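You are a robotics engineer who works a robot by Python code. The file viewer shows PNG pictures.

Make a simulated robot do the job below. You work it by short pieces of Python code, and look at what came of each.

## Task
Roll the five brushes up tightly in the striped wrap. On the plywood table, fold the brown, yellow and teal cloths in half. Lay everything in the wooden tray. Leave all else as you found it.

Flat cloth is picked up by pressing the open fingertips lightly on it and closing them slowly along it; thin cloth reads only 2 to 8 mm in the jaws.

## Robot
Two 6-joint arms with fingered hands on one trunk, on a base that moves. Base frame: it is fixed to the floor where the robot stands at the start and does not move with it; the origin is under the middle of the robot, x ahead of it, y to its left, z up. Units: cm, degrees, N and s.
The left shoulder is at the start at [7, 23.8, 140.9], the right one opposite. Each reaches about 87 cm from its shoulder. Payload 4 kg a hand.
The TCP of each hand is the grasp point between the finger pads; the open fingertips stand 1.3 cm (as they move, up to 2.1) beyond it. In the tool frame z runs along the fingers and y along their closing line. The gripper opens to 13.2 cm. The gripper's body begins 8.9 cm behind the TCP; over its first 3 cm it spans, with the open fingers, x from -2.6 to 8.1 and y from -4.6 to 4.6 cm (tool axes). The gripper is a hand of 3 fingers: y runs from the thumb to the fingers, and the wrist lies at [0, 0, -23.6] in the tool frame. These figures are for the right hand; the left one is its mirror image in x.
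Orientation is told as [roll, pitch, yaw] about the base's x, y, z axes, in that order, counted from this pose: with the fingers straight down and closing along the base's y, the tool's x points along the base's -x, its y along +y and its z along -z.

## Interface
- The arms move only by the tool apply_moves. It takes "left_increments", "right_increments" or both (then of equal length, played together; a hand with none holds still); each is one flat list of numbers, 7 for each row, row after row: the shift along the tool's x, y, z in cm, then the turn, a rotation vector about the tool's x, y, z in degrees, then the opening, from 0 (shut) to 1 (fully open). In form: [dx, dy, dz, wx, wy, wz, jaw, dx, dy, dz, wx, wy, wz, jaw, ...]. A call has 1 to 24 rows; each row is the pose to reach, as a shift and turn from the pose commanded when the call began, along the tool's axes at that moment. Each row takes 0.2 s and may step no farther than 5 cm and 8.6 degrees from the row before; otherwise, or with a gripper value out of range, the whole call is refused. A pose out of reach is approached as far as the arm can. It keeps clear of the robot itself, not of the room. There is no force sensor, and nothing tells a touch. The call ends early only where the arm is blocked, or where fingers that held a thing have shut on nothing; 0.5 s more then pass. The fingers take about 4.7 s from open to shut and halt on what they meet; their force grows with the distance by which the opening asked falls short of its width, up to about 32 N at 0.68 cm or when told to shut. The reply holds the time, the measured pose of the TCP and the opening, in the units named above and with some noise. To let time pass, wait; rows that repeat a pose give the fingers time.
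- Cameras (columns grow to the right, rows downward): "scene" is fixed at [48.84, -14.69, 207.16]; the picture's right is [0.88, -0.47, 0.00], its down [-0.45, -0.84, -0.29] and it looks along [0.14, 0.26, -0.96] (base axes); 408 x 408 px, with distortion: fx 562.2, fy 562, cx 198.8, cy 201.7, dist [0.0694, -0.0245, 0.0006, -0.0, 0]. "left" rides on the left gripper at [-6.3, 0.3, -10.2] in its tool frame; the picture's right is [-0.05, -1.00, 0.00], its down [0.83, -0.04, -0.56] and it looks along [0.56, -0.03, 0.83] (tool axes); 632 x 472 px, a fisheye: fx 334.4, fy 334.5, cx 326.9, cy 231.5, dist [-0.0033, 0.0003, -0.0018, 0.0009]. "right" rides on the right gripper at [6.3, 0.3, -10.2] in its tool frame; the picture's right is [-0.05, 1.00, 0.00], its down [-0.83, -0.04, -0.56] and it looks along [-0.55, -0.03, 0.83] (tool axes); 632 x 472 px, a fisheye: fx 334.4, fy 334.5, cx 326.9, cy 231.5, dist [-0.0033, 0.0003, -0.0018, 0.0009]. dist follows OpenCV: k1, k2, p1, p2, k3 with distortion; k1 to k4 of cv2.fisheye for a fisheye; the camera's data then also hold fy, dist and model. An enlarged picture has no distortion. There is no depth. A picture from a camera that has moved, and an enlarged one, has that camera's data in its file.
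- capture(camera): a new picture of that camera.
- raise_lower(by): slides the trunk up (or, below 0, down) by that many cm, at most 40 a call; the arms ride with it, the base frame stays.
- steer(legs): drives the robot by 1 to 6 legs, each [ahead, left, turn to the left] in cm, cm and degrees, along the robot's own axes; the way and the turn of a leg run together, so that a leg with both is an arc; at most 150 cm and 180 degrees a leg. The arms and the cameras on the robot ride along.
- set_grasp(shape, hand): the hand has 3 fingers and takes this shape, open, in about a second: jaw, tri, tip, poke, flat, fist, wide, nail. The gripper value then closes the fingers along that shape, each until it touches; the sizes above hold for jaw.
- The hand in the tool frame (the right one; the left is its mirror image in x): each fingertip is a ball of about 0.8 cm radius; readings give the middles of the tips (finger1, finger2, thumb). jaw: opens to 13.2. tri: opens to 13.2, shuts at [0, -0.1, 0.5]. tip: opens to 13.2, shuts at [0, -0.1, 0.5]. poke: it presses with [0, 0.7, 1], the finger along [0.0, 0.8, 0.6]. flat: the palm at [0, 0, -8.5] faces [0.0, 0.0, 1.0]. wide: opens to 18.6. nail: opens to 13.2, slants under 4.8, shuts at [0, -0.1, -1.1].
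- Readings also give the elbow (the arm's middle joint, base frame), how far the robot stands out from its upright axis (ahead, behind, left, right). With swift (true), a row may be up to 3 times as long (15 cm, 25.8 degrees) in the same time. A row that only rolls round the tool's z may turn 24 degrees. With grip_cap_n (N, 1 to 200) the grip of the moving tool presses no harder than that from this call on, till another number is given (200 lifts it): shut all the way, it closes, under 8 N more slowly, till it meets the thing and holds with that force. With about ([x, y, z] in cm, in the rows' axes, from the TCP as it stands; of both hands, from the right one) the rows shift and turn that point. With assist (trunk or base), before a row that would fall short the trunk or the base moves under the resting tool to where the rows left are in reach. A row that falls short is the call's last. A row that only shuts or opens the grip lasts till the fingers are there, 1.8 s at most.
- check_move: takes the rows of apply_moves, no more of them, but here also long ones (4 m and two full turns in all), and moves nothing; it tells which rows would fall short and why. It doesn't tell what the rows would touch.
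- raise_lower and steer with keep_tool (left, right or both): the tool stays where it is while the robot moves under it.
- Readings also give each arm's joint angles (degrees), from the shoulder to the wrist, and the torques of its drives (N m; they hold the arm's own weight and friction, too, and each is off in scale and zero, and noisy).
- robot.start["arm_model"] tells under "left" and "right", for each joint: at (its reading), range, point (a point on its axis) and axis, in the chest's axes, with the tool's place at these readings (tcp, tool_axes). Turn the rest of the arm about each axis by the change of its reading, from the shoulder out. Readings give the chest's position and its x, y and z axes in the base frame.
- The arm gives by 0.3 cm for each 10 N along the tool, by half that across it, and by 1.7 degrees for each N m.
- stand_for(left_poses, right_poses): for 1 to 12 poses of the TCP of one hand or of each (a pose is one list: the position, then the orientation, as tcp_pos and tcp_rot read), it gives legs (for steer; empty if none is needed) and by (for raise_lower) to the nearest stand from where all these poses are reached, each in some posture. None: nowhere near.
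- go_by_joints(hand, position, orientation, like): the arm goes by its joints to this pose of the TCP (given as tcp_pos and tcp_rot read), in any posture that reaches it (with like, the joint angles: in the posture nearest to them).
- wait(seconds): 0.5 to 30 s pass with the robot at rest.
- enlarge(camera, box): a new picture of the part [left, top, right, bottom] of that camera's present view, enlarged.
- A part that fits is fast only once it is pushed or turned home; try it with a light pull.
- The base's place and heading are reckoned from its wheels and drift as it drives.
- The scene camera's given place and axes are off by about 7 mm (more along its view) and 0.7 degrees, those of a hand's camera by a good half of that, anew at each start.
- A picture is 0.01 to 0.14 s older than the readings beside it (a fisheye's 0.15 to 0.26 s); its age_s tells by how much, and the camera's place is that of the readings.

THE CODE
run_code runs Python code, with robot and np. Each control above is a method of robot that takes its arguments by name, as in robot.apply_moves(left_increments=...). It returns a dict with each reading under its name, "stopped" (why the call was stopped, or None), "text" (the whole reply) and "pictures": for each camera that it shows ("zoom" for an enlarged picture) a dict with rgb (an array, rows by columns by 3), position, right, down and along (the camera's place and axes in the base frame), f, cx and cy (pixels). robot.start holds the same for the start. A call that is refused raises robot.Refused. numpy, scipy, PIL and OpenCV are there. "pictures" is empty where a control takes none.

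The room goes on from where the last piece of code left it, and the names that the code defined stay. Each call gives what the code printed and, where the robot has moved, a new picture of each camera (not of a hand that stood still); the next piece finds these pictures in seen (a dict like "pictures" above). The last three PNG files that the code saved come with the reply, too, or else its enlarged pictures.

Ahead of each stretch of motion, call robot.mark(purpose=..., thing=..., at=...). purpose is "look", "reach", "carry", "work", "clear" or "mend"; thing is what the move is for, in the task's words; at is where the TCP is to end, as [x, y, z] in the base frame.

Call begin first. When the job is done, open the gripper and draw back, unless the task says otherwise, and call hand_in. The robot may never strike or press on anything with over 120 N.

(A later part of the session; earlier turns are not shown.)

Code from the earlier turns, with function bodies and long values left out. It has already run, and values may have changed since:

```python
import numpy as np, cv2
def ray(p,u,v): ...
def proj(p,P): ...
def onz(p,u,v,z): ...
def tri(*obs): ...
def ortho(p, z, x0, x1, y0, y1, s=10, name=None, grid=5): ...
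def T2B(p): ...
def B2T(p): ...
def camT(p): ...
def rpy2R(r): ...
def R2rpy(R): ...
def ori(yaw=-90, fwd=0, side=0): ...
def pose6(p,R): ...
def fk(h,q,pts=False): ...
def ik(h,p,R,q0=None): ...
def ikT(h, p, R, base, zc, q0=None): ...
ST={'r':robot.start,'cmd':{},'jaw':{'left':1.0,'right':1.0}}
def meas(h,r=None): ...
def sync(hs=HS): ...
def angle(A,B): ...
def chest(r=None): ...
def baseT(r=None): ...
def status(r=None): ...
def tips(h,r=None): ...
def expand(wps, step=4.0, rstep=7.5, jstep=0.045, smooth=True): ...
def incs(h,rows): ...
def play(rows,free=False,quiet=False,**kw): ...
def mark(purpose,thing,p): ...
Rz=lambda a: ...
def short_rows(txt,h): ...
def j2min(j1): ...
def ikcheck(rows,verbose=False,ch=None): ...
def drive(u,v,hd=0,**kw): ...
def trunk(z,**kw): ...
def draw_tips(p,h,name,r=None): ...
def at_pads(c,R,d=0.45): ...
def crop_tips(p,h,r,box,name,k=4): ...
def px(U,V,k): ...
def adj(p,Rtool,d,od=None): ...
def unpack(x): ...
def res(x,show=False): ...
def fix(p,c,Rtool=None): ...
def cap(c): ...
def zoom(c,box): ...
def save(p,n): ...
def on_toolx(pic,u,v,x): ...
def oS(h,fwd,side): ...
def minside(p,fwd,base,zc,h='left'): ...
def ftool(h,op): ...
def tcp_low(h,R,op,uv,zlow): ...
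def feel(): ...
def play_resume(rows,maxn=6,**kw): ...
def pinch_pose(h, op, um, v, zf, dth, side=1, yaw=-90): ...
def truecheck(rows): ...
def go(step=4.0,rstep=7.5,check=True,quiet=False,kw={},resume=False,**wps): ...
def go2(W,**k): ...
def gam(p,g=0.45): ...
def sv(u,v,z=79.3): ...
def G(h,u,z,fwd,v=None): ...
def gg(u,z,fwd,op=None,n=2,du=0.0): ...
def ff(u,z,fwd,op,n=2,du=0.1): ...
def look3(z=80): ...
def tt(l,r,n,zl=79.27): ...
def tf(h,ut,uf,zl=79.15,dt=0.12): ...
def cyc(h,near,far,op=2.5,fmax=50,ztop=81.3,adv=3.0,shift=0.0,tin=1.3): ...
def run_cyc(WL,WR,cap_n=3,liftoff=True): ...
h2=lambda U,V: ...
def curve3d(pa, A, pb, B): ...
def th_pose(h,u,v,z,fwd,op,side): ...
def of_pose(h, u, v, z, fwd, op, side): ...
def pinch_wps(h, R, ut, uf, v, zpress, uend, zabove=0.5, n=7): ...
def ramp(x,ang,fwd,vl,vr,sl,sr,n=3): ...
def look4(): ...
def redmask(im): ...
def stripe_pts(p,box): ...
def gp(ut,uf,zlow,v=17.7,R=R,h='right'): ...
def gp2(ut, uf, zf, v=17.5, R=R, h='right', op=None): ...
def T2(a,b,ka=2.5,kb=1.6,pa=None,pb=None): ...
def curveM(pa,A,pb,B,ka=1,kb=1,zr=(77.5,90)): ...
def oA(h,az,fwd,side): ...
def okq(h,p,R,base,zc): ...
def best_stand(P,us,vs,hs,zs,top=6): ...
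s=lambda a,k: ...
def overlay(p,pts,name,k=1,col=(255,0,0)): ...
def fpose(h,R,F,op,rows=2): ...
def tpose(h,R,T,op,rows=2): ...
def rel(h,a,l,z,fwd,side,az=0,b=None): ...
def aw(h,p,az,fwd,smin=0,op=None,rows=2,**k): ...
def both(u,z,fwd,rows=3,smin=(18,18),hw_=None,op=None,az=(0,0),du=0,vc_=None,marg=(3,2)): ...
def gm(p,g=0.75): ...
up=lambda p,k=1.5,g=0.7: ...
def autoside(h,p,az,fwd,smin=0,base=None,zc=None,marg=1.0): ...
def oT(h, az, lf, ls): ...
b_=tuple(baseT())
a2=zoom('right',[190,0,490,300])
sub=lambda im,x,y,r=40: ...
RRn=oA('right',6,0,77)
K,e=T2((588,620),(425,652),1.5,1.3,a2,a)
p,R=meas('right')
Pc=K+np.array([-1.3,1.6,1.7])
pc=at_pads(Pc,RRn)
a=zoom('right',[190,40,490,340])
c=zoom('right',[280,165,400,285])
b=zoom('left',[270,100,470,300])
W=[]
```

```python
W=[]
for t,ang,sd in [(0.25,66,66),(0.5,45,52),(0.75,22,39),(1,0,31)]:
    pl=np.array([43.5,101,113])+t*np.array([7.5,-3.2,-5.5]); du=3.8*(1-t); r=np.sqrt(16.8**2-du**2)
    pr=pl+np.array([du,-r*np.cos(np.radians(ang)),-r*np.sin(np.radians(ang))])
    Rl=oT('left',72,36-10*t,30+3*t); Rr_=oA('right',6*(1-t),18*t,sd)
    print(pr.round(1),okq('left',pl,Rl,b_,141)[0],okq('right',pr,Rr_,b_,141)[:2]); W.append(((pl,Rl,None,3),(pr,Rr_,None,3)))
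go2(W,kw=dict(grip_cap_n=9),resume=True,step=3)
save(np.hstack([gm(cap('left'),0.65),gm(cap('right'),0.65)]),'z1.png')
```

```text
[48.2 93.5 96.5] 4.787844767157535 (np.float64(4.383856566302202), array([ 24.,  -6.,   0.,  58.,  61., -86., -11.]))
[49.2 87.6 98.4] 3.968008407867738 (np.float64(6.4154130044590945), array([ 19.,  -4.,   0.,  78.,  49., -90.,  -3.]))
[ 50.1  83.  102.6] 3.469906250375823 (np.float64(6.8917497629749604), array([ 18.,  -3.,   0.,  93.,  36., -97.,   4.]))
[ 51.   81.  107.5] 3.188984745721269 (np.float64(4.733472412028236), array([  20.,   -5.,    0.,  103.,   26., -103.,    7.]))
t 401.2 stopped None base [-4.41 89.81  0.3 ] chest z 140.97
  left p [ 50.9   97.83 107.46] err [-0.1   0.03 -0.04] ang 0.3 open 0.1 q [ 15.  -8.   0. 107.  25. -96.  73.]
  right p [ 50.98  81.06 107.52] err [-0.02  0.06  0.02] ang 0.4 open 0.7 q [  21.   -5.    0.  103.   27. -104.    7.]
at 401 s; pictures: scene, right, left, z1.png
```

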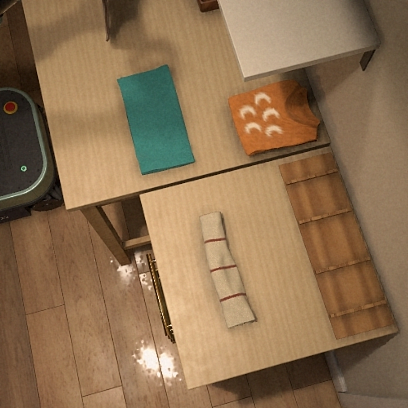

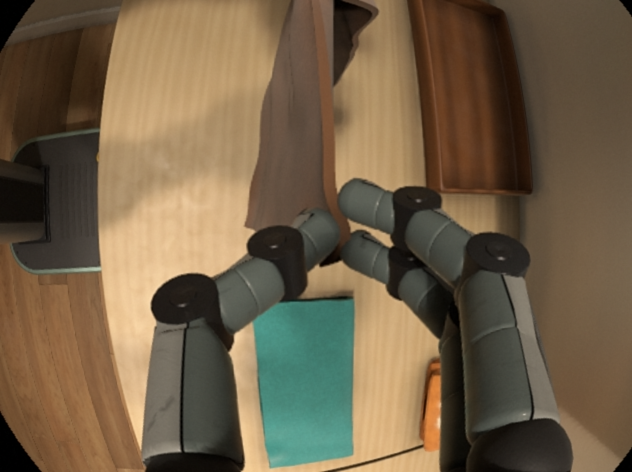

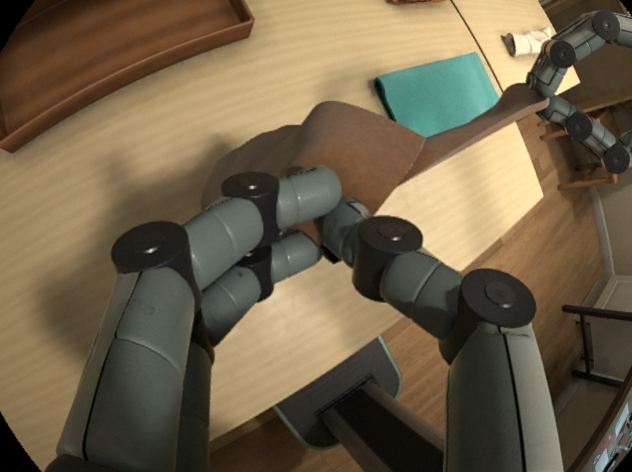

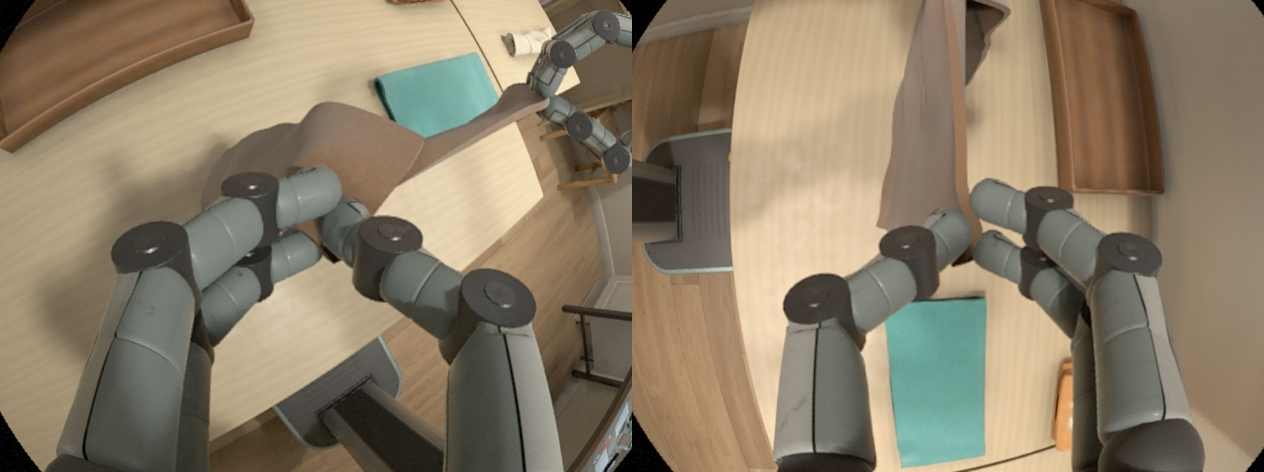

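```python
W=[]
for u,z,lf,ls,fr,sr in [(63,106,24,26,20,24),(61.5,103.6,24,26,20,24),(57,100,24,28,20,25),(49,92.5,26,30,22,28),(42.5,86,28,32,24,30),(39.5,82.2,28,32,26,30)]:
    pl=np.array([u,97.8,z]); pr=np.array([u,81.0,z]); Rl=oT('left',72,lf,ls); Rr_=oA('right',0,fr,sr)
    print(u,z,okq('left',pl,Rl,b_,141)[:2],okq('right',pr,Rr_,b_,141)[:2]); W.append(((pl,Rl,None,3),(pr,Rr_,None,3)))
mark('work','brown cloth',(39.5,89.4,82.2))
go2(W[:5],kw=dict(grip_cap_n=9),resume=True,step=3)
save(np.hstack([gm(cap('left'),0.65),gm(cap('right'),0.65)]),'z1.png')
```

```text
63 106 (np.float64(7.437291120953636), array([ 36.,  -7.,   0.,  74.,  19., -86.,  72.])) (np.float64(9.147915975791872), array([ 39.,  -6.,   0.,  71.,  18., -89.,   2.]))
61.5 103.6 (np.float64(6.0227923246013155), array([ 32.,  -8.,   0.,  76.,  19., -84.,  71.])) (np.float64(7.702866995566638), array([ 35.,  -7.,   0.,  74.,  17., -88.,   1.]))
57 100 (np.float64(2.7897703453312017), array([ 22.,  -7.,   0.,  84.,  21., -83.,  69.])) (np.float64(3.9814595502638506), array([ 25.,  -7.,   0.,  83.,  18., -87.,   0.]))
49 92.5 (np.float64(2.9437503529881655), array([  5.,  -7.,   0.,  92.,  24., -74.,  62.])) (np.float64(3.7822599176614), array([  7.,  -6.,   0.,  92.,  22., -79.,  -6.]))
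42.5 86 (np.float64(4.231725221638097), array([ -7.,  -6.,   0.,  92.,  31., -63.,  53.])) (np.float64(4.890425442583302), array([ -5.,  -5.,   0.,  93.,  28., -67., -14.]))
39.5 82.2 (np.float64(4.568937435467763), array([-10.,  -5.,   0.,  89.,  34., -57.,  48.])) (np.float64(5.090503229632087), array([-10.,  -5.,   0.,  90.,  31., -59., -20.]))
t 405.6 stopped None base [-4.41 89.81  0.3 ] chest z 140.97
  left p [42.4  97.89 85.96] err [-0.1   0.09 -0.04] ang 0.1 open 0.1 q [ -7.  -6.   0.  93.  30. -63.  53.]
  right p [42.52 80.99 86.  ] err [ 0.02 -0.01  0.  ] ang 0.3 open 0.7 q [ -5.  -5.   0.  93.  28. -68. -14.]
at 406 s; pictures: scene, right, left, z1.png
```

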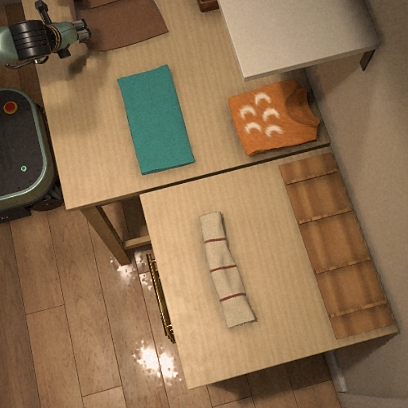

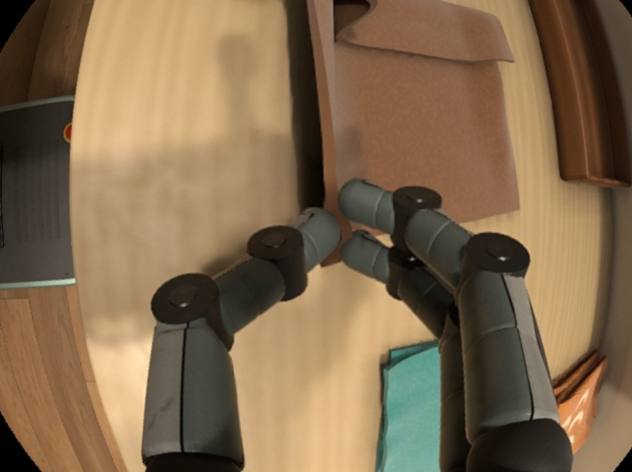

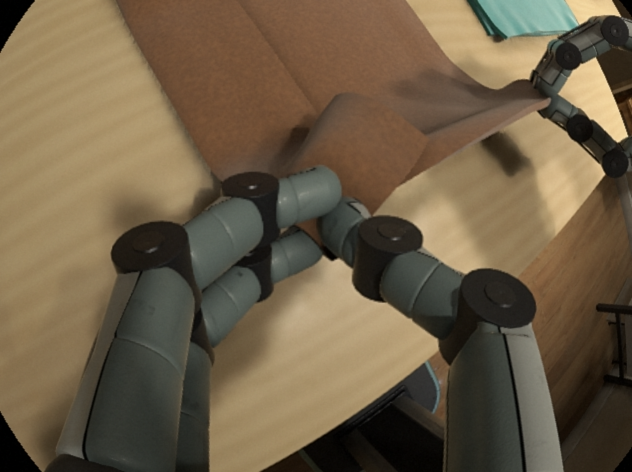

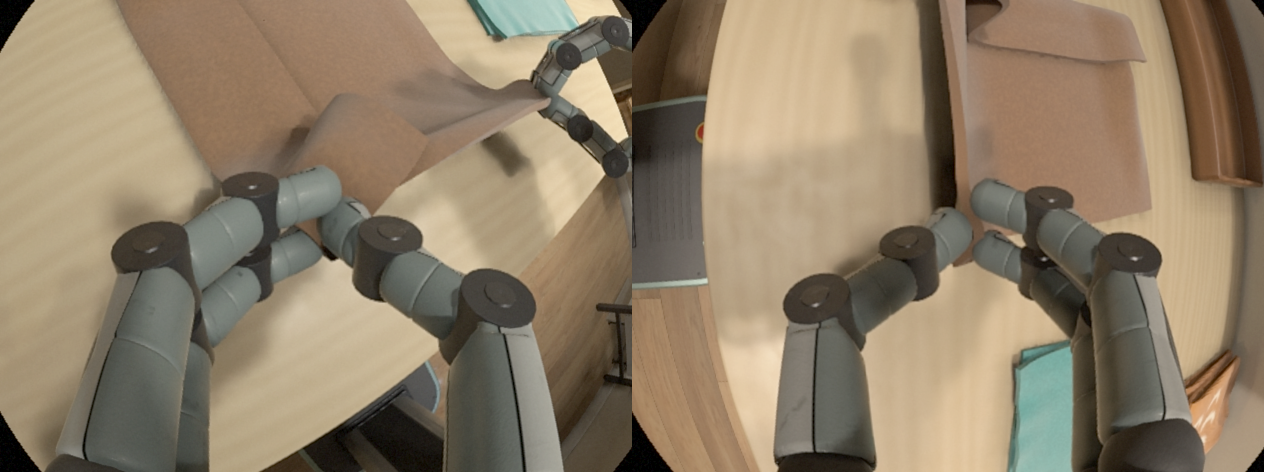

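```python
go2([W[5]],kw=dict(grip_cap_n=9),resume=True,step=3,quiet=True)
mark('mend','brown cloth',(41,98,88))
go(left=[((39.2,97.8,82.2),oT('left',66,28,32),2.2,4),((37.5,98.5,85),oT('left',50,26,31),3.0,3),((40,99,89),oT('left',25,24,30),3.0,4)],kw=dict(grip_cap_n=9),resume=True)
Lf=cap('left'); Rf=cap('right'); save(np.hstack([gm(Lf,0.65),gm(Rf,0.65)]),'z1.png')
im=ortho(Lf,79,32,68,76,108,s=24,grid=2); save(gm(im,0.65),'o3.png')
```

```text
t 409.4 stopped None base [-4.41 89.81  0.3 ] chest z 140.97
  left p [39.97 99.11 88.97] err [-0.03  0.11 -0.03] ang 0.4 open 2.95 q [-10.  -6.   0. 103.  26. -73.  12.]
  right p [39.49 81.03 82.19] err [-0.01  0.03 -0.01] ang 0.3 open 0.7 q [-10.  -5.   0.  90.  31. -60. -19.]
at 409 s; pictures: scene, right, left, z1.png, o3.png
```

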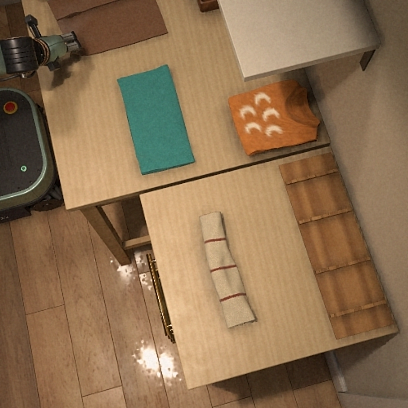

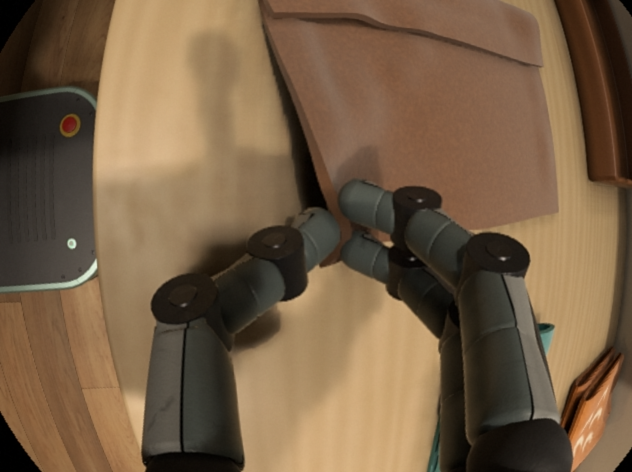

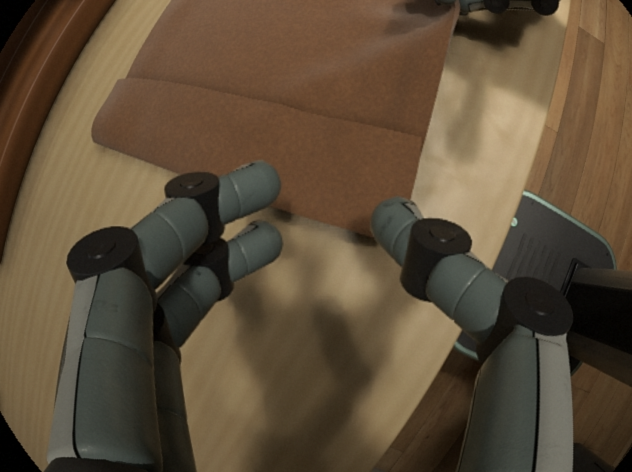

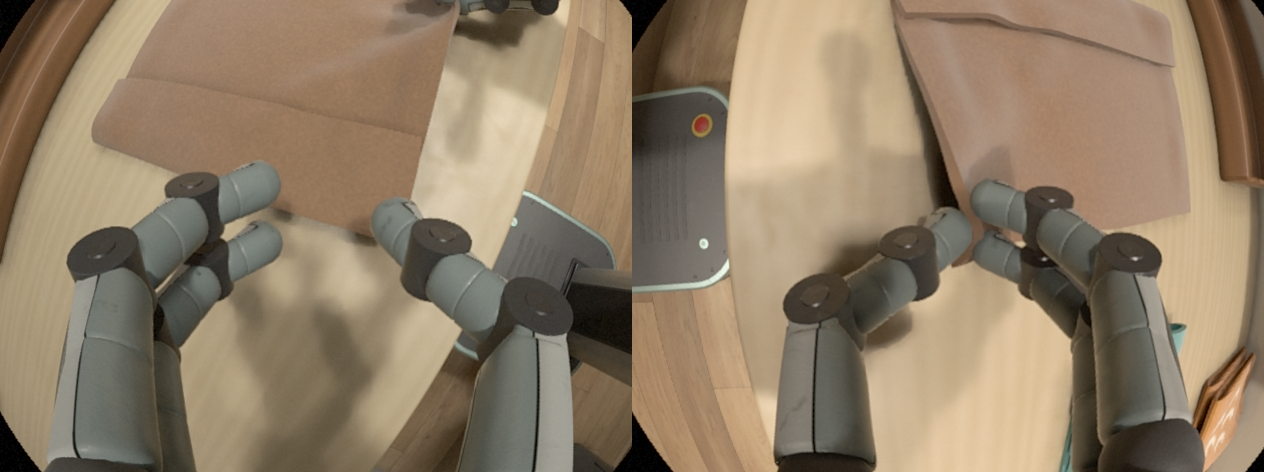

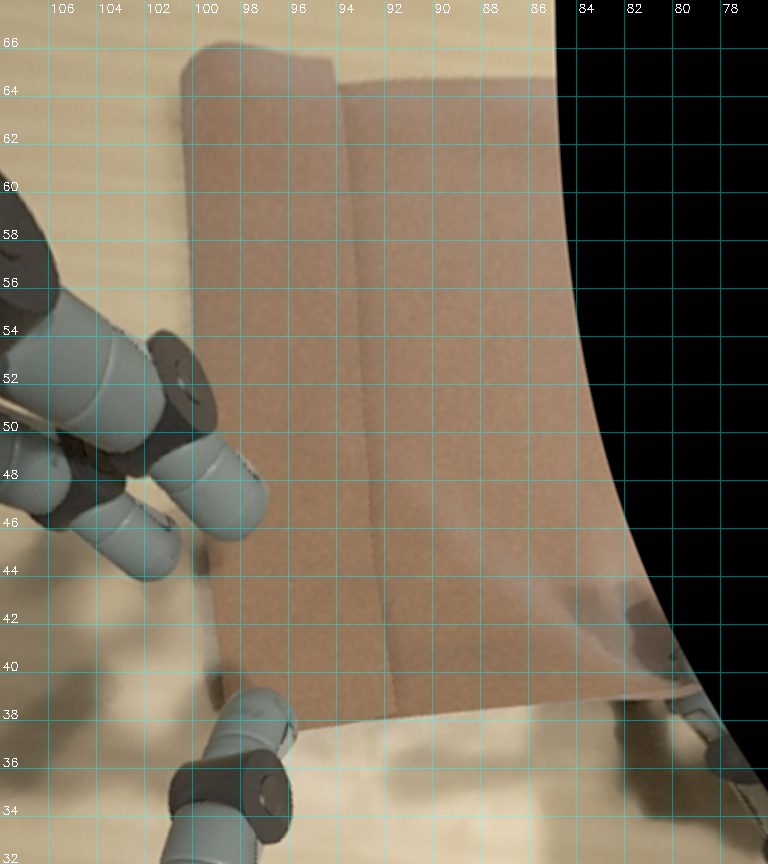

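```python
RR=ST['cmd']['right'][1]; T0=tips('right')[2]
mark('clear','brown cloth',(38,80,85))
go(right=[tpose('right',RR,T0+[-1.0,0,-1.7],0.0,2),tpose('right',RR,T0+[-1.6,0,-1.8],1.6,3),tpose('right',RR,T0+[-3.6,0,-1.6],2.8,3),((39,78,86),oA('right',15,26,24),3.2,2)],kw=dict(grip_cap_n=9),resume=True,quiet=True)
mark('reach','brown cloth',(51,92,85))
Rg=oA('right',85,24,0)
print(okq('right',(51.3,83.5,85.5),Rg,b_,141),okq('right',(51.3,94,80),Rg,(-4.4,99,0),141),okq('right',(51.3,81,80),oA('right',90,30,0),(-4.4,99,0),141))
go(right=[((45,80,87),oA('right',50,25,12),3.2,3),((51.3,83,85.5),Rg,3.2,3)],quiet=True)
drive(-4.4,99,0)
Lf=cap('left'); Rf=cap('right'); save(np.hstack([gm(Lf,0.65),gm(Rf,0.65)]),'z1.png')
```

```text
(np.float64(3.4272141489180257), array([ 27.,  -8.,   0.,  55.,  17., -79., -84.]), array([ 20.,  71., 114.])) (np.float64(5.373823097594029), array([ 34.,  -9.,   0.,  33.,  18., -64., -88.]), array([ 23.,  80., 117.])) (np.float64(11.823596751673314), array([  40.,    5.,    0.,   20.,   37.,  -67., -111.]), array([ 26.,  72., 119.]))
t 418.1 stopped None base [-4.54 99.35  0.2 ] chest z 140.97
  left p [ 39.93 108.15  88.98] err [0. 0. 0.] ang 0.0 open 2.95 q [-10.  -7.   0. 103.  26. -73.  12.]
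  right p [51.26 92.05 85.52] err [0. 0. 0.] ang 0.0 open 3.17 q [ 27.  -8.   0.  56.  17. -80. -84.]
at 418 s; pictures: scene, right, left, z1.png
```

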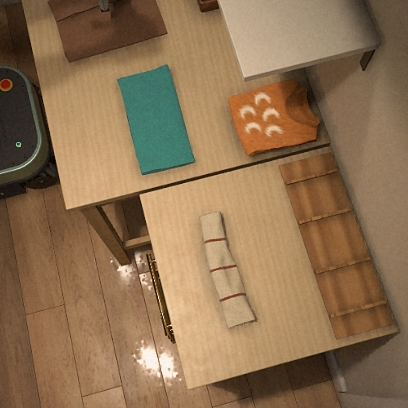

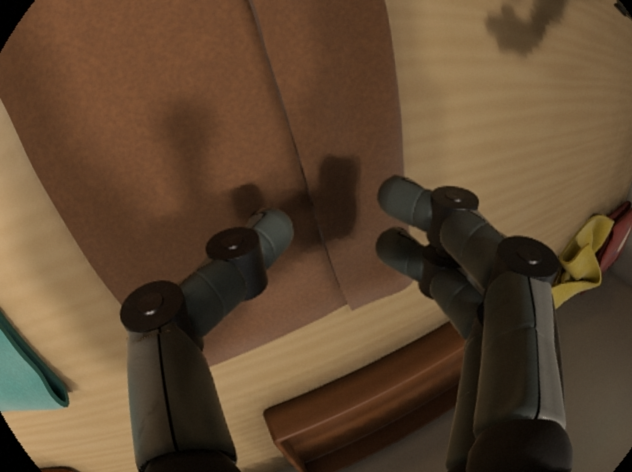

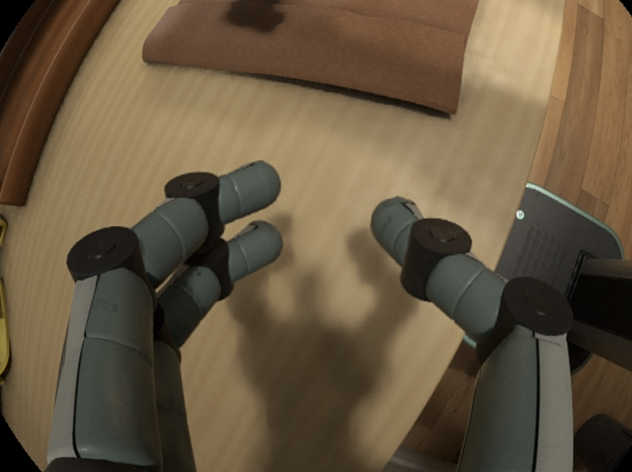

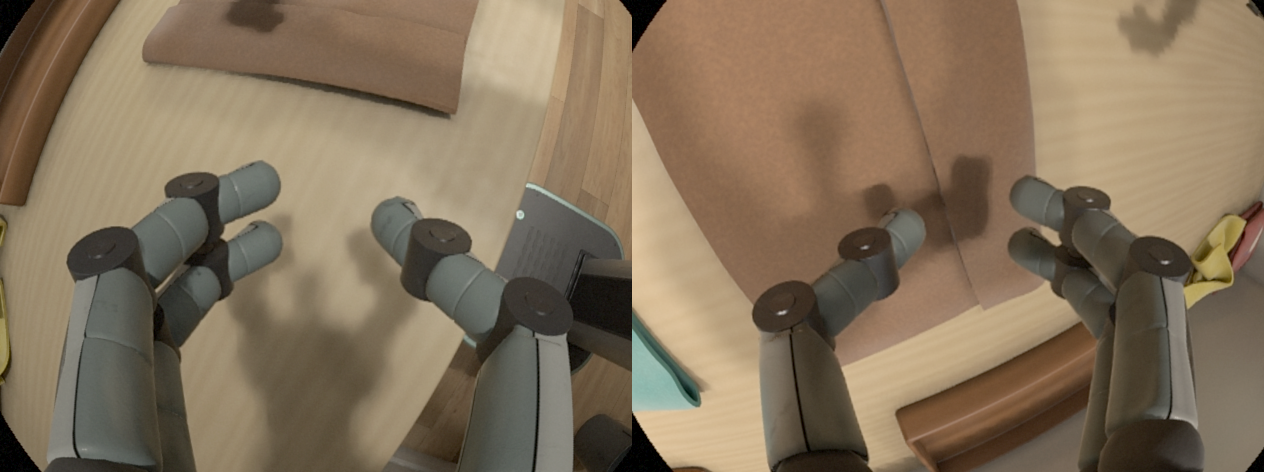

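```python
S=zoom('scene',[35,0,175,70]); i1=ortho(S,78.8,34,68,74,104,s=22,grid=2); i2=ortho(Rf,79.2,34,68,74,104,s=22,grid=2)
save(np.hstack([gm(i1,0.7),gm(i2,0.7)]),'o3.png')
c=zoom('right',[250,100,370,220]); save(up(c,1.0,0.6),'a.png')
print('K1',T2((352,310),(178,3),1,1,Rf,Lf))
```

```text
K1 (array([63.1 , 94.42, 79.53]), [0.21, 0.21])
at 418 s; pictures: o3.png, a.png
```

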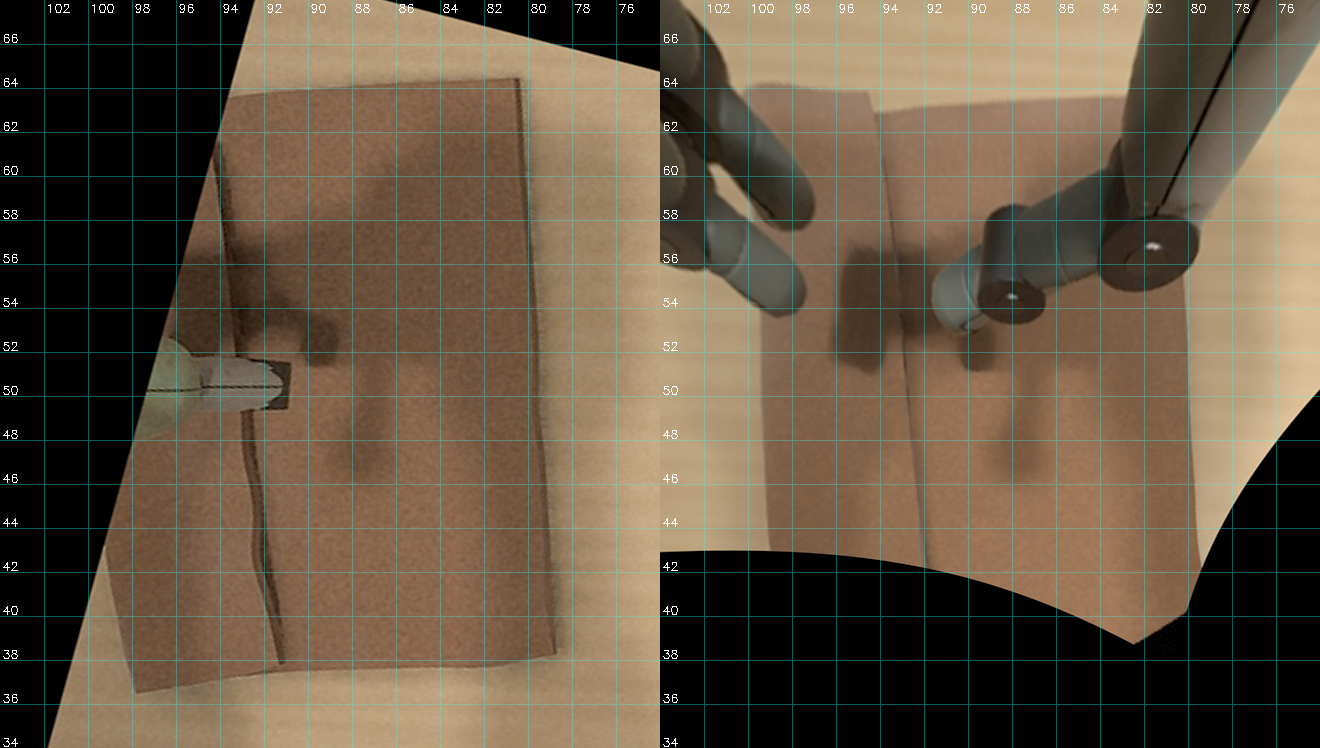

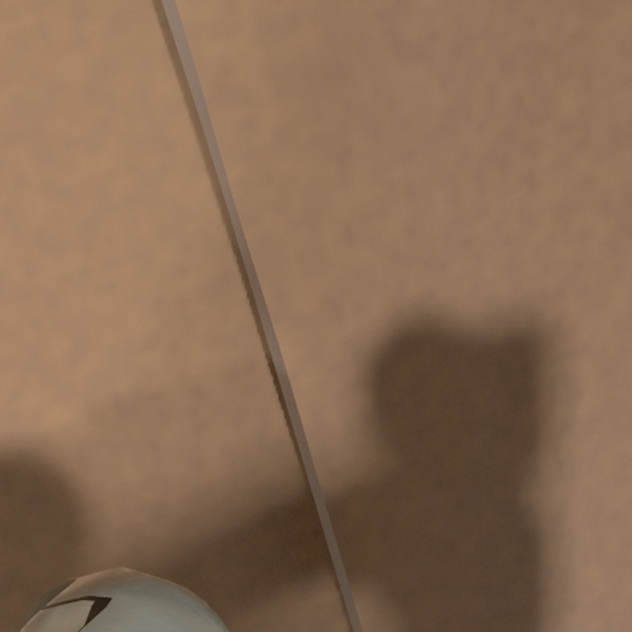

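```python
b_=tuple(baseT())
for f in (7,10,14,18):
    R=oA('right',97,f,0); w=fpose('right',R,(49.85,96.6,80.1),3.2); w2=fpose('right',R,(49.9,96.0,80.2),0.3)
    print(f,okq('right',w[0],R,b_,141)[:2],okq('right',w2[0],R,b_,141)[:2],okq('right',w2[0],R,(-4.5,104,0),141)[:2])
```

```text
7 (np.float64(-0.3382152217217893), array([ 35., -15.,   0.,  32.,  -6., -69., -86.])) (np.float64(-1.2297015326191065), array([ 35., -16.,   0.,  33.,  -6., -69., -85.])) (np.float64(1.492082267406012), array([ 31., -12.,   0.,  41.,  -3., -73., -90.]))
10 (np.float64(0.8535580384630421), array([ 35., -14.,   0.,  32.,  -1., -68., -88.])) (np.float64(-0.13137820976684722), array([ 35., -15.,   0.,  33.,  -2., -69., -88.])) (np.float64(2.785264332928998), array([ 32., -11.,   0.,  41.,   1., -73., -92.]))
14 (np.float64(2.5861979991129296), array([ 36., -12.,   0.,  31.,   4., -68., -91.])) (np.float64(1.4855395560584483), array([ 35., -13.,   0.,  33.,   4., -69., -91.])) (np.float64(4.592897395026309), array([ 32.,  -9.,   0.,  40.,   7., -73., -94.]))
18 (np.float64(4.48510109595607), array([ 37., -11.,   0.,  29.,  10., -67., -95.])) (np.float64(3.2535956703976154), array([ 36., -11.,   0.,  32.,   9., -68., -94.])) (np.float64(6.481301946624987), array([ 33.,  -7.,   0.,  38.,  12., -72., -97.]))
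at 418 s; pictures: none, as the robot has not moved
```

```python
R=oA('right',97,14,0)
go(right=[tpose('right',R,(50.45,91.5,81.5),3.4,3),tpose('right',R,(50.45,91.5,79.6),3.4,3),tpose('right',R,(50.35,92.4,79.6),2.3,3)],quiet=True,kw=dict(grip_cap_n=9)); print(tips('right'))
c=zoom('right',[240,120,430,310]); save(up(c,1.0,0.6),'a.png')
go(right=[tpose('right',R,(50.25,93.3,79.7),1.3,3),tpose('right',R,(50.15,94.2,80.0),0.0,4),(None,None,0,2)],kw=dict(grip_cap_n=9),resume=True); print(tips('right'))
c=zoom('right',[240,120,430,310]); save(up(c,1.0,0.6),'b.png')
```

```text
[[48.71 96.06 80.45]
 [51.04 96.36 80.46]
 [50.36 92.28 79.59]]
t 422.6 stopped None base [-4.55 99.32  0.2 ] chest z 140.97
  left p [ 39.93 108.1   88.99] err [ 0.   -0.05  0.01] ang 0.1 open 2.95 q [-10.  -7.   0. 103.  26. -73.  12.]
  right p [50.08 95.07 80.59] err [ 0.04 -0.01 -0.02] ang 0.2 open 0.0 q [ 34. -13.   0.  35.   3. -70. -90.]
[[48.87 95.4  80.04]
 [51.17 95.61 80.19]
 [50.15 94.76 80.18]]
at 423 s; pictures: scene, right, a.png, b.png
```

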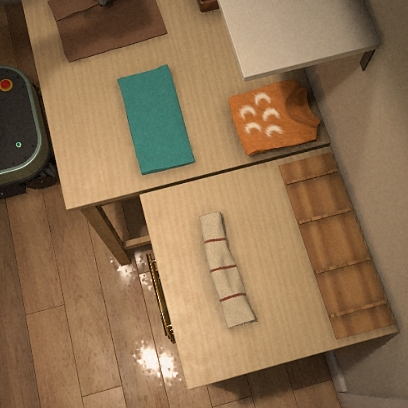

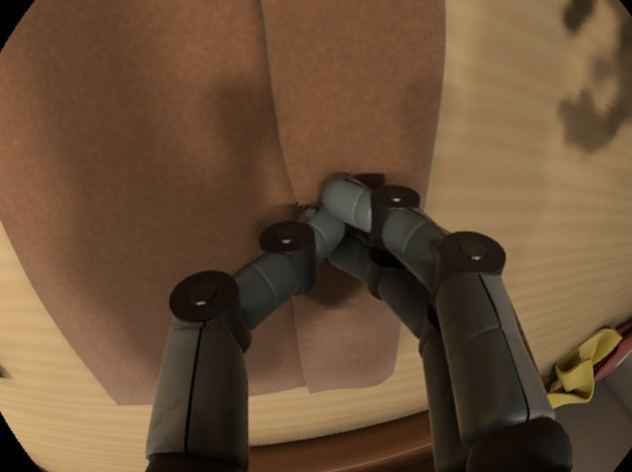

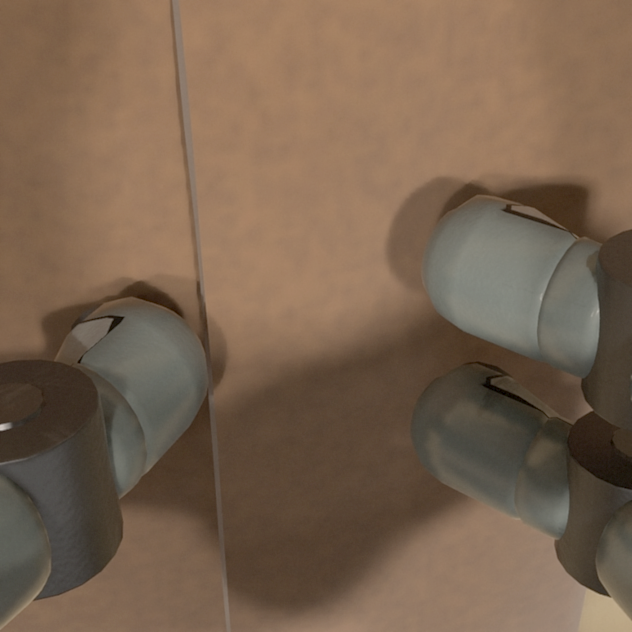

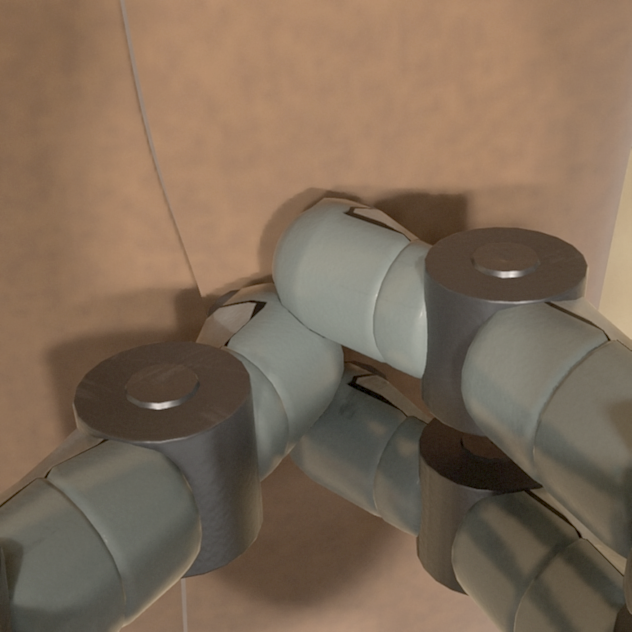

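```python
mark('work','brown cloth',(50.7,81,80.4))
p,R=ST['cmd']['right']
go(right=[(p+[0,0,-0.3],R,None,2),(p+[0.2,-4,-0.3],R,None,6)],kw=dict(grip_cap_n=5),resume=True); print(tips('right'))
S=zoom('scene',[35,0,175,70]); Rf=cap('right'); i1=ortho(S,78.8,34,68,74,104,s=22,grid=2); i2=ortho(Rf,79.2,34,68,74,104,s=22,grid=2)
save(np.hstack([gm(i1,0.7),gm(i2,0.7)]),'o3.png')
```

```text
t 424.5 stopped None base [-4.55 99.32  0.2 ] chest z 140.97
  left p [ 39.92 108.1   88.99] err [-0.01 -0.05  0.01] ang 0.1 open 2.95 q [-10.  -7.   0. 103.  26. -73.  12.]
  right p [50.26 91.03 80.31] err [ 0.02 -0.05 -0.  ] ang 0.2 open 0.0 q [ 33. -10.   0.  38.   6. -72. -94.]
[[49.04 91.36 79.76]
 [51.34 91.57 79.91]
 [50.35 90.73 79.7 ]]
at 425 s; pictures: scene, right, o3.png
```

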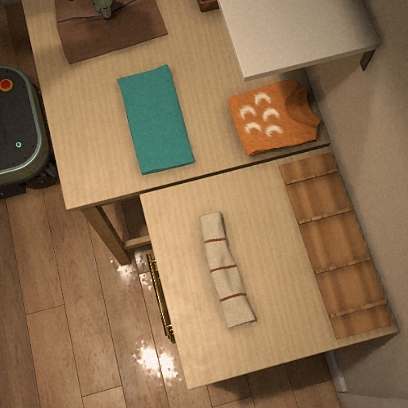

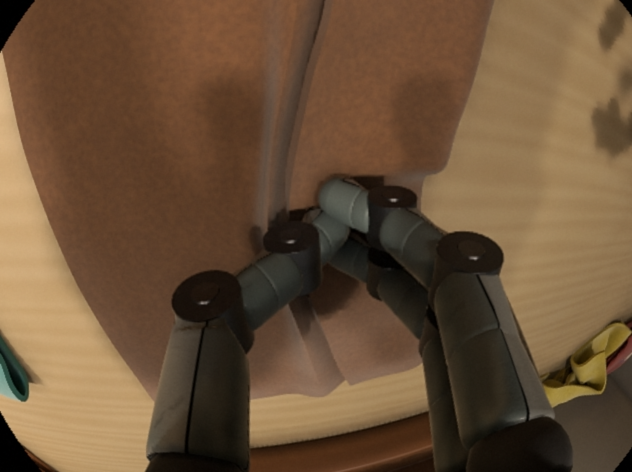

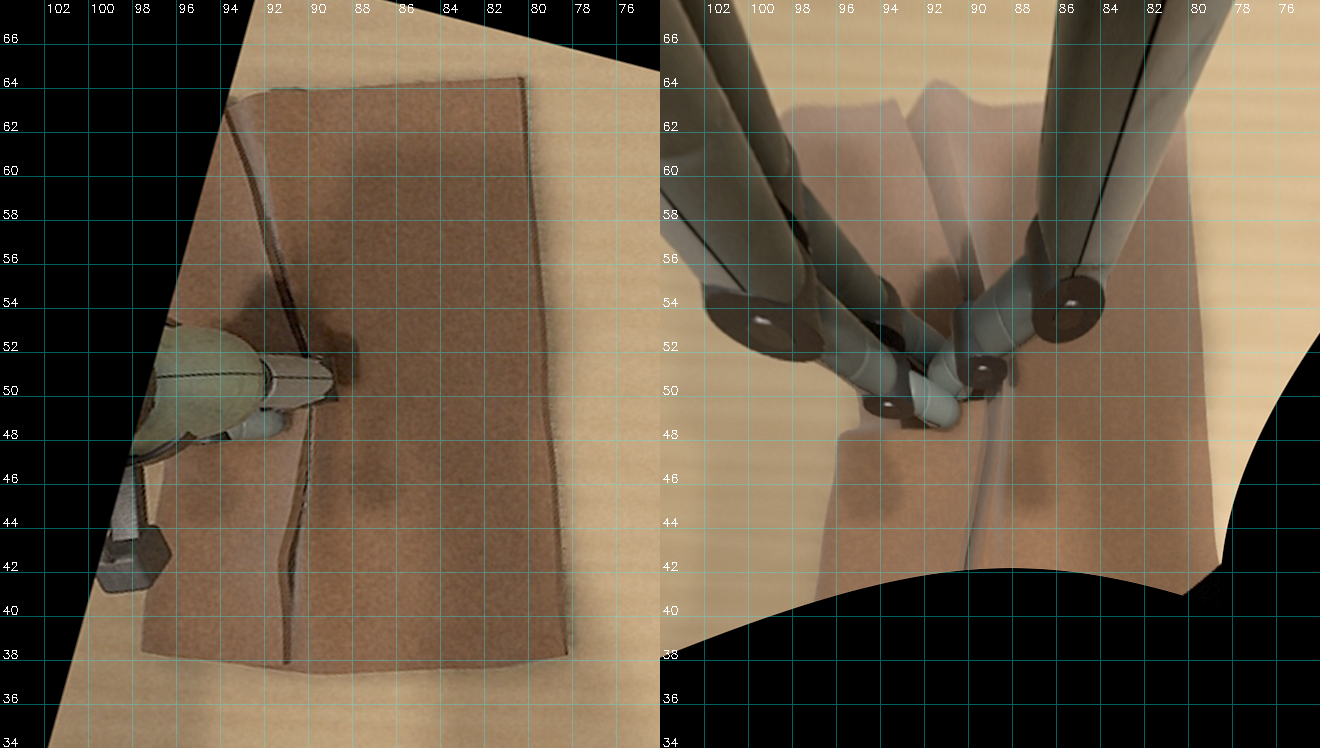

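```python
mark('mend','brown cloth',(50,95.3,80.3))
p,R=ST['cmd']['right']
go(right=[(p+[-0.2,4.2,0.05],oA('right',97,16,0),None,6),(p+[-0.2,3.6,2.2],oA('right',97,16,0),1.0,2),(p+[-0.8,-1.7,4.5],oA('right',97,8,0),3.6,3)],kw=dict(grip_cap_n=9),resume=True,quiet=True)
mark('mend','brown cloth',(60.3,96,80.4))
drive(6.5,106,0)
Rf=cap('right'); Lf=cap('left'); i2=ortho(Rf,79.2,44,70,76,106,s=28,grid=2); save(gm(i2,0.7),'o3.png')
```

```text
t 429.1 stopped None base [  6.54 106.02  -0.3 ] chest z 140.97
  left p [ 51.17 114.53  89.01] err [0. 0. 0.] ang 0.0 open 2.95 q [-10.  -7.   0. 103.  26. -73.  12.]
  right p [60.54 95.68 84.84] err [0. 0. 0.] ang 0.0 open 3.48 q [ 26. -12.   0.  59.  -3. -85. -92.]
at 429 s; pictures: scene, right, left, o3.png
```

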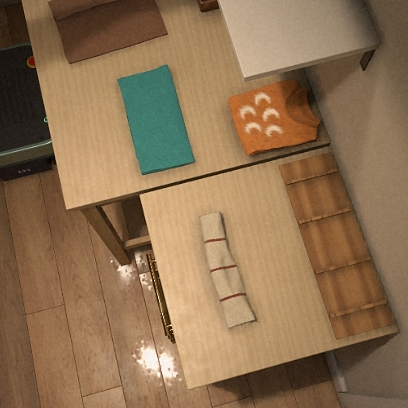

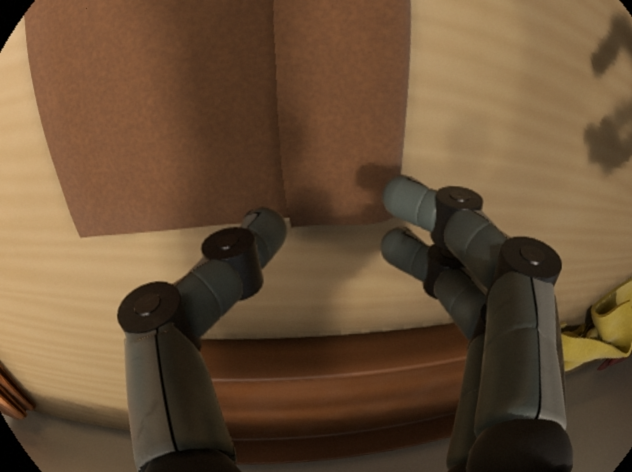

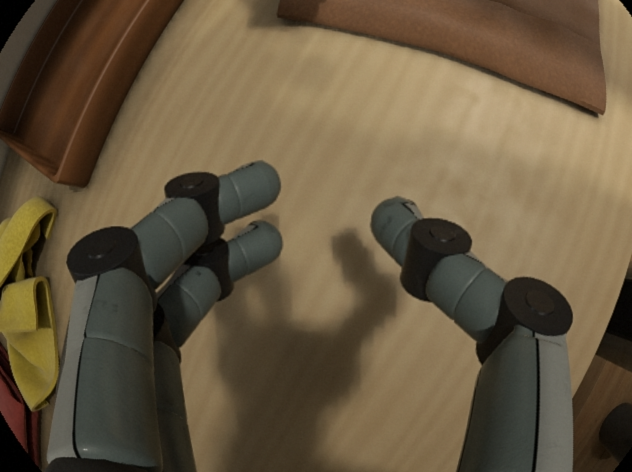

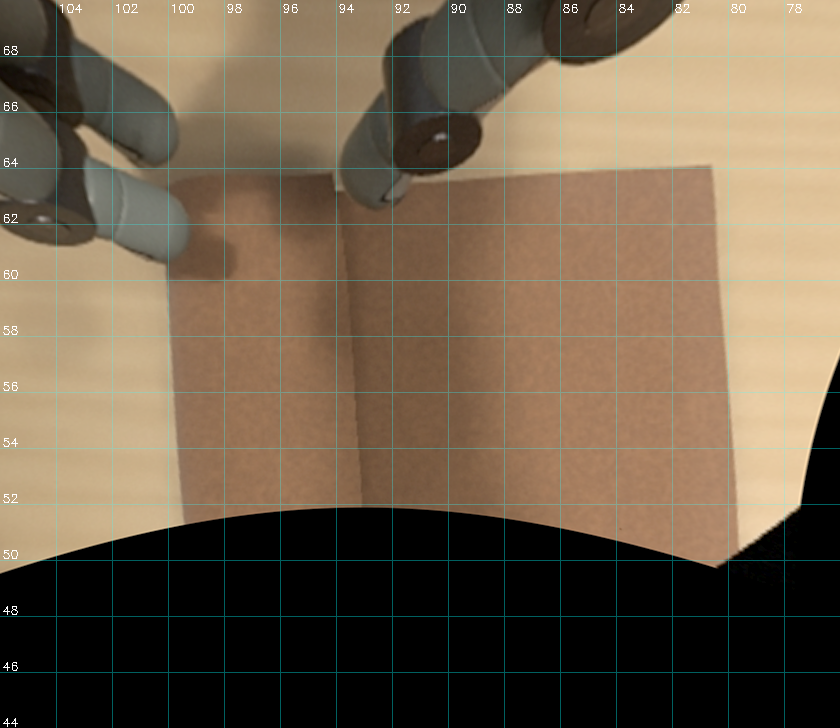

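```python
b_=tuple(baseT())
def lowpinch(h,az,T,F,side=0,n=5,zT=None):
    # thumb ball from T toward the fingers' mean F (fingers stay); heights kept
    T=np.array(T,float); F=np.array(F,float); d0=np.linalg.norm((F-T)[:2]); W=[]
    for t in np.linspace(0,1,n+1):
        d=d0+(1.7-d0)*t; dz=(F[2]-T[2])*min(1,d/d0*1.3); fw=np.degrees(np.arcsin(np.clip(dz/d,-.3,.3)))+np.degrees(0.15/d0)
        W.append(fpose(h,oA(h,az,fw,side),F,max(d-1.7,0),3))
    return W
W=lowpinch('right',95,(61.7,92.5,79.48),(61.2,98.2,79.66))
print([okq('right',w[0],w[1],b_,141)[:2] for w in (W[0],W[-1])])
go(right=[(W[0][0]+[0,0,1.8],W[0][1],W[0][2],2)]+W[:3],kw=dict(grip_cap_n=9),resume=True); print(tips('right'))
c=zoom('right',[230,110,440,320]); save(up(c,1.0,0.6),'a.png')
```

```text
[(np.float64(2.010284835281727), array([ 33., -12.,   0.,  38.,  -7., -71., -87.])), (np.float64(0.6069607006993767), array([ 33., -13.,   0.,  36.,  -8., -71., -85.]))]
t 431.7 stopped None base [  6.52 106.02  -0.3 ] chest z 140.97
  left p [ 51.18 114.52  88.99] err [ 0.01 -0.01 -0.02] ang 0.0 open 2.95 q [-10.  -7.   0. 103.  26. -73.  12.]
  right p [61.42 96.11 80.06] err [ 0.05 -0.06  0.01] ang 0.4 open 1.87 q [ 32. -13.   0.  39.  -8. -72. -86.]
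[[60.05 97.58 79.69]
 [62.48 97.68 79.71]
 [61.56 94.69 79.7 ]]
at 432 s; pictures: scene, right, a.png
```

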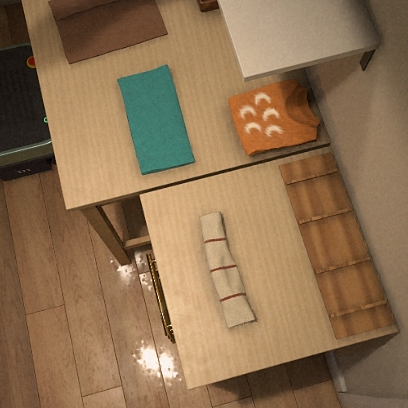

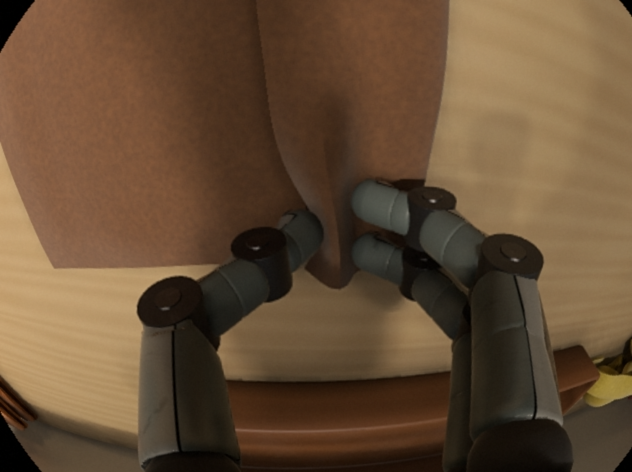

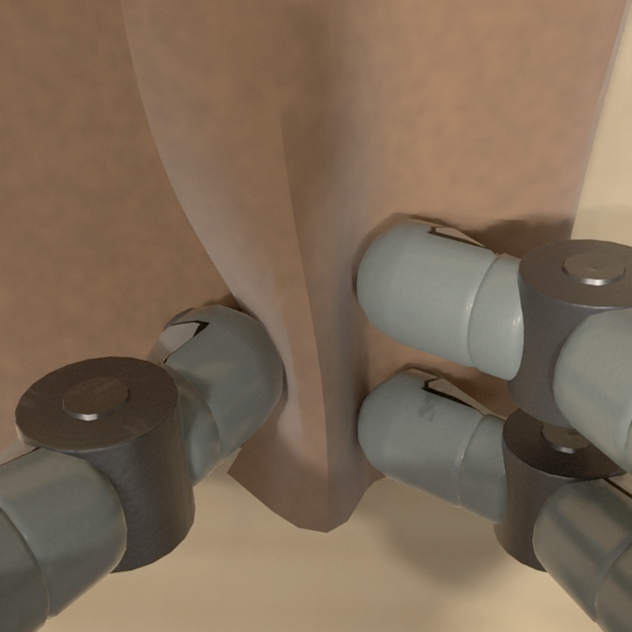

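```python
p,R=ST['cmd']['right']
go(right=[(p+[-0.03,0.4,0],R,1.0,3),(p+[-0.05,0.6,0],R,0.0,3),(None,None,0,2),(p+[0,0.8,2.5],oA('right',95,8,0),0,3)],kw=dict(grip_cap_n=9),resume=True); print(tips('right'))
c=zoom('right',[200,80,470,350]); save(up(c,1.0,0.6),'a.png')
```

```text
t 434.6 stopped None base [  6.52 106.02  -0.3 ] chest z 140.97
  left p [ 51.18 114.52  88.98] err [ 0.01 -0.01 -0.03] ang 0.1 open 2.95 q [-10.  -7.   0. 103.  26. -73.  12.]
  right p [61.35 96.98 82.53] err [-0.03  0.01 -0.02] ang 0.2 open 1.03 q [ 29. -12.   0.  48.  -3. -78. -89.]
[[60.03 97.97 82.31]
 [62.45 98.13 82.2 ]
 [61.42 96.1  82.21]]
at 435 s; pictures: scene, right, a.png
```

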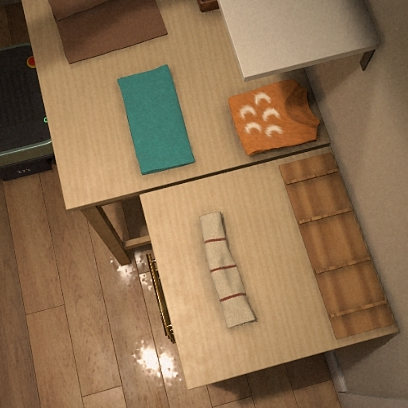

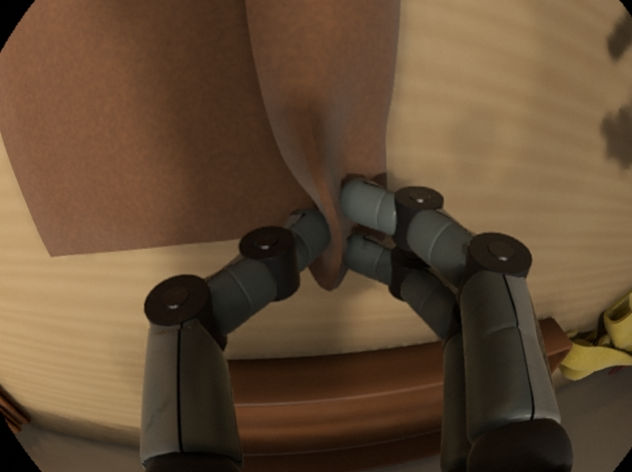

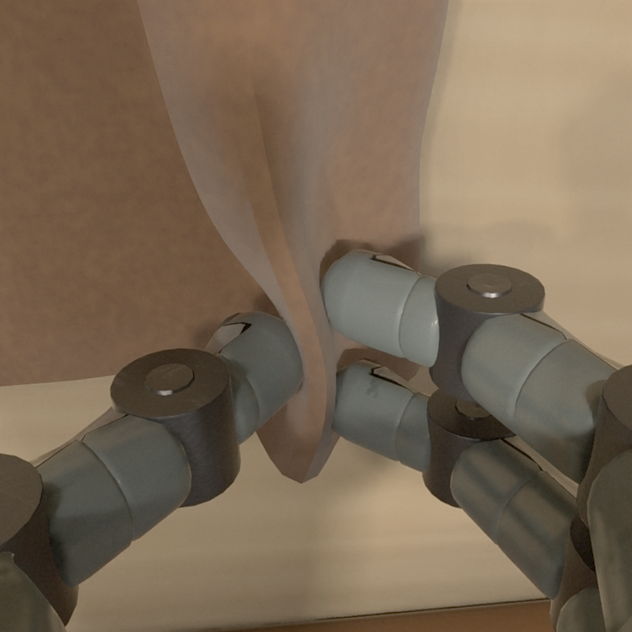

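```python
mark('mend','brown cloth',(61.5,104,82))
go(right=[aw('right',(61.3,99.5,86),95,17,0,None,3,marg=1.5),aw('right',(60.8,101.5,90),95,26,0,None,3,marg=1.5)],kw=dict(grip_cap_n=9),resume=True)
save(np.hstack([gm(cap('left'),0.65),gm(cap('right'),0.65)]),'z1.png')
```

```text
r [61.3 99.5 86. ] az 95 fwd 17 side 2.0 [ 31. -11.   0.  51.   7. -84. -90.]
r [ 60.8 101.5  90. ] az 95 fwd 26 side 2.0 [ 29. -11.   0.  60.  17. -91. -90.]
t 436.3 stopped None base [  6.52 106.02  -0.3 ] chest z 140.97
  left p [ 51.17 114.51  88.99] err [ 0.   -0.02 -0.02] ang 0.0 open 2.95 q [-10.  -7.   0. 103.  26. -73.  12.]
  right p [ 60.77 101.44  90.02] err [-0.03 -0.06  0.02] ang 0.2 open 0.5 q [ 28. -11.   0.  61.  16. -92. -90.]
at 436 s; pictures: scene, right, z1.png
```

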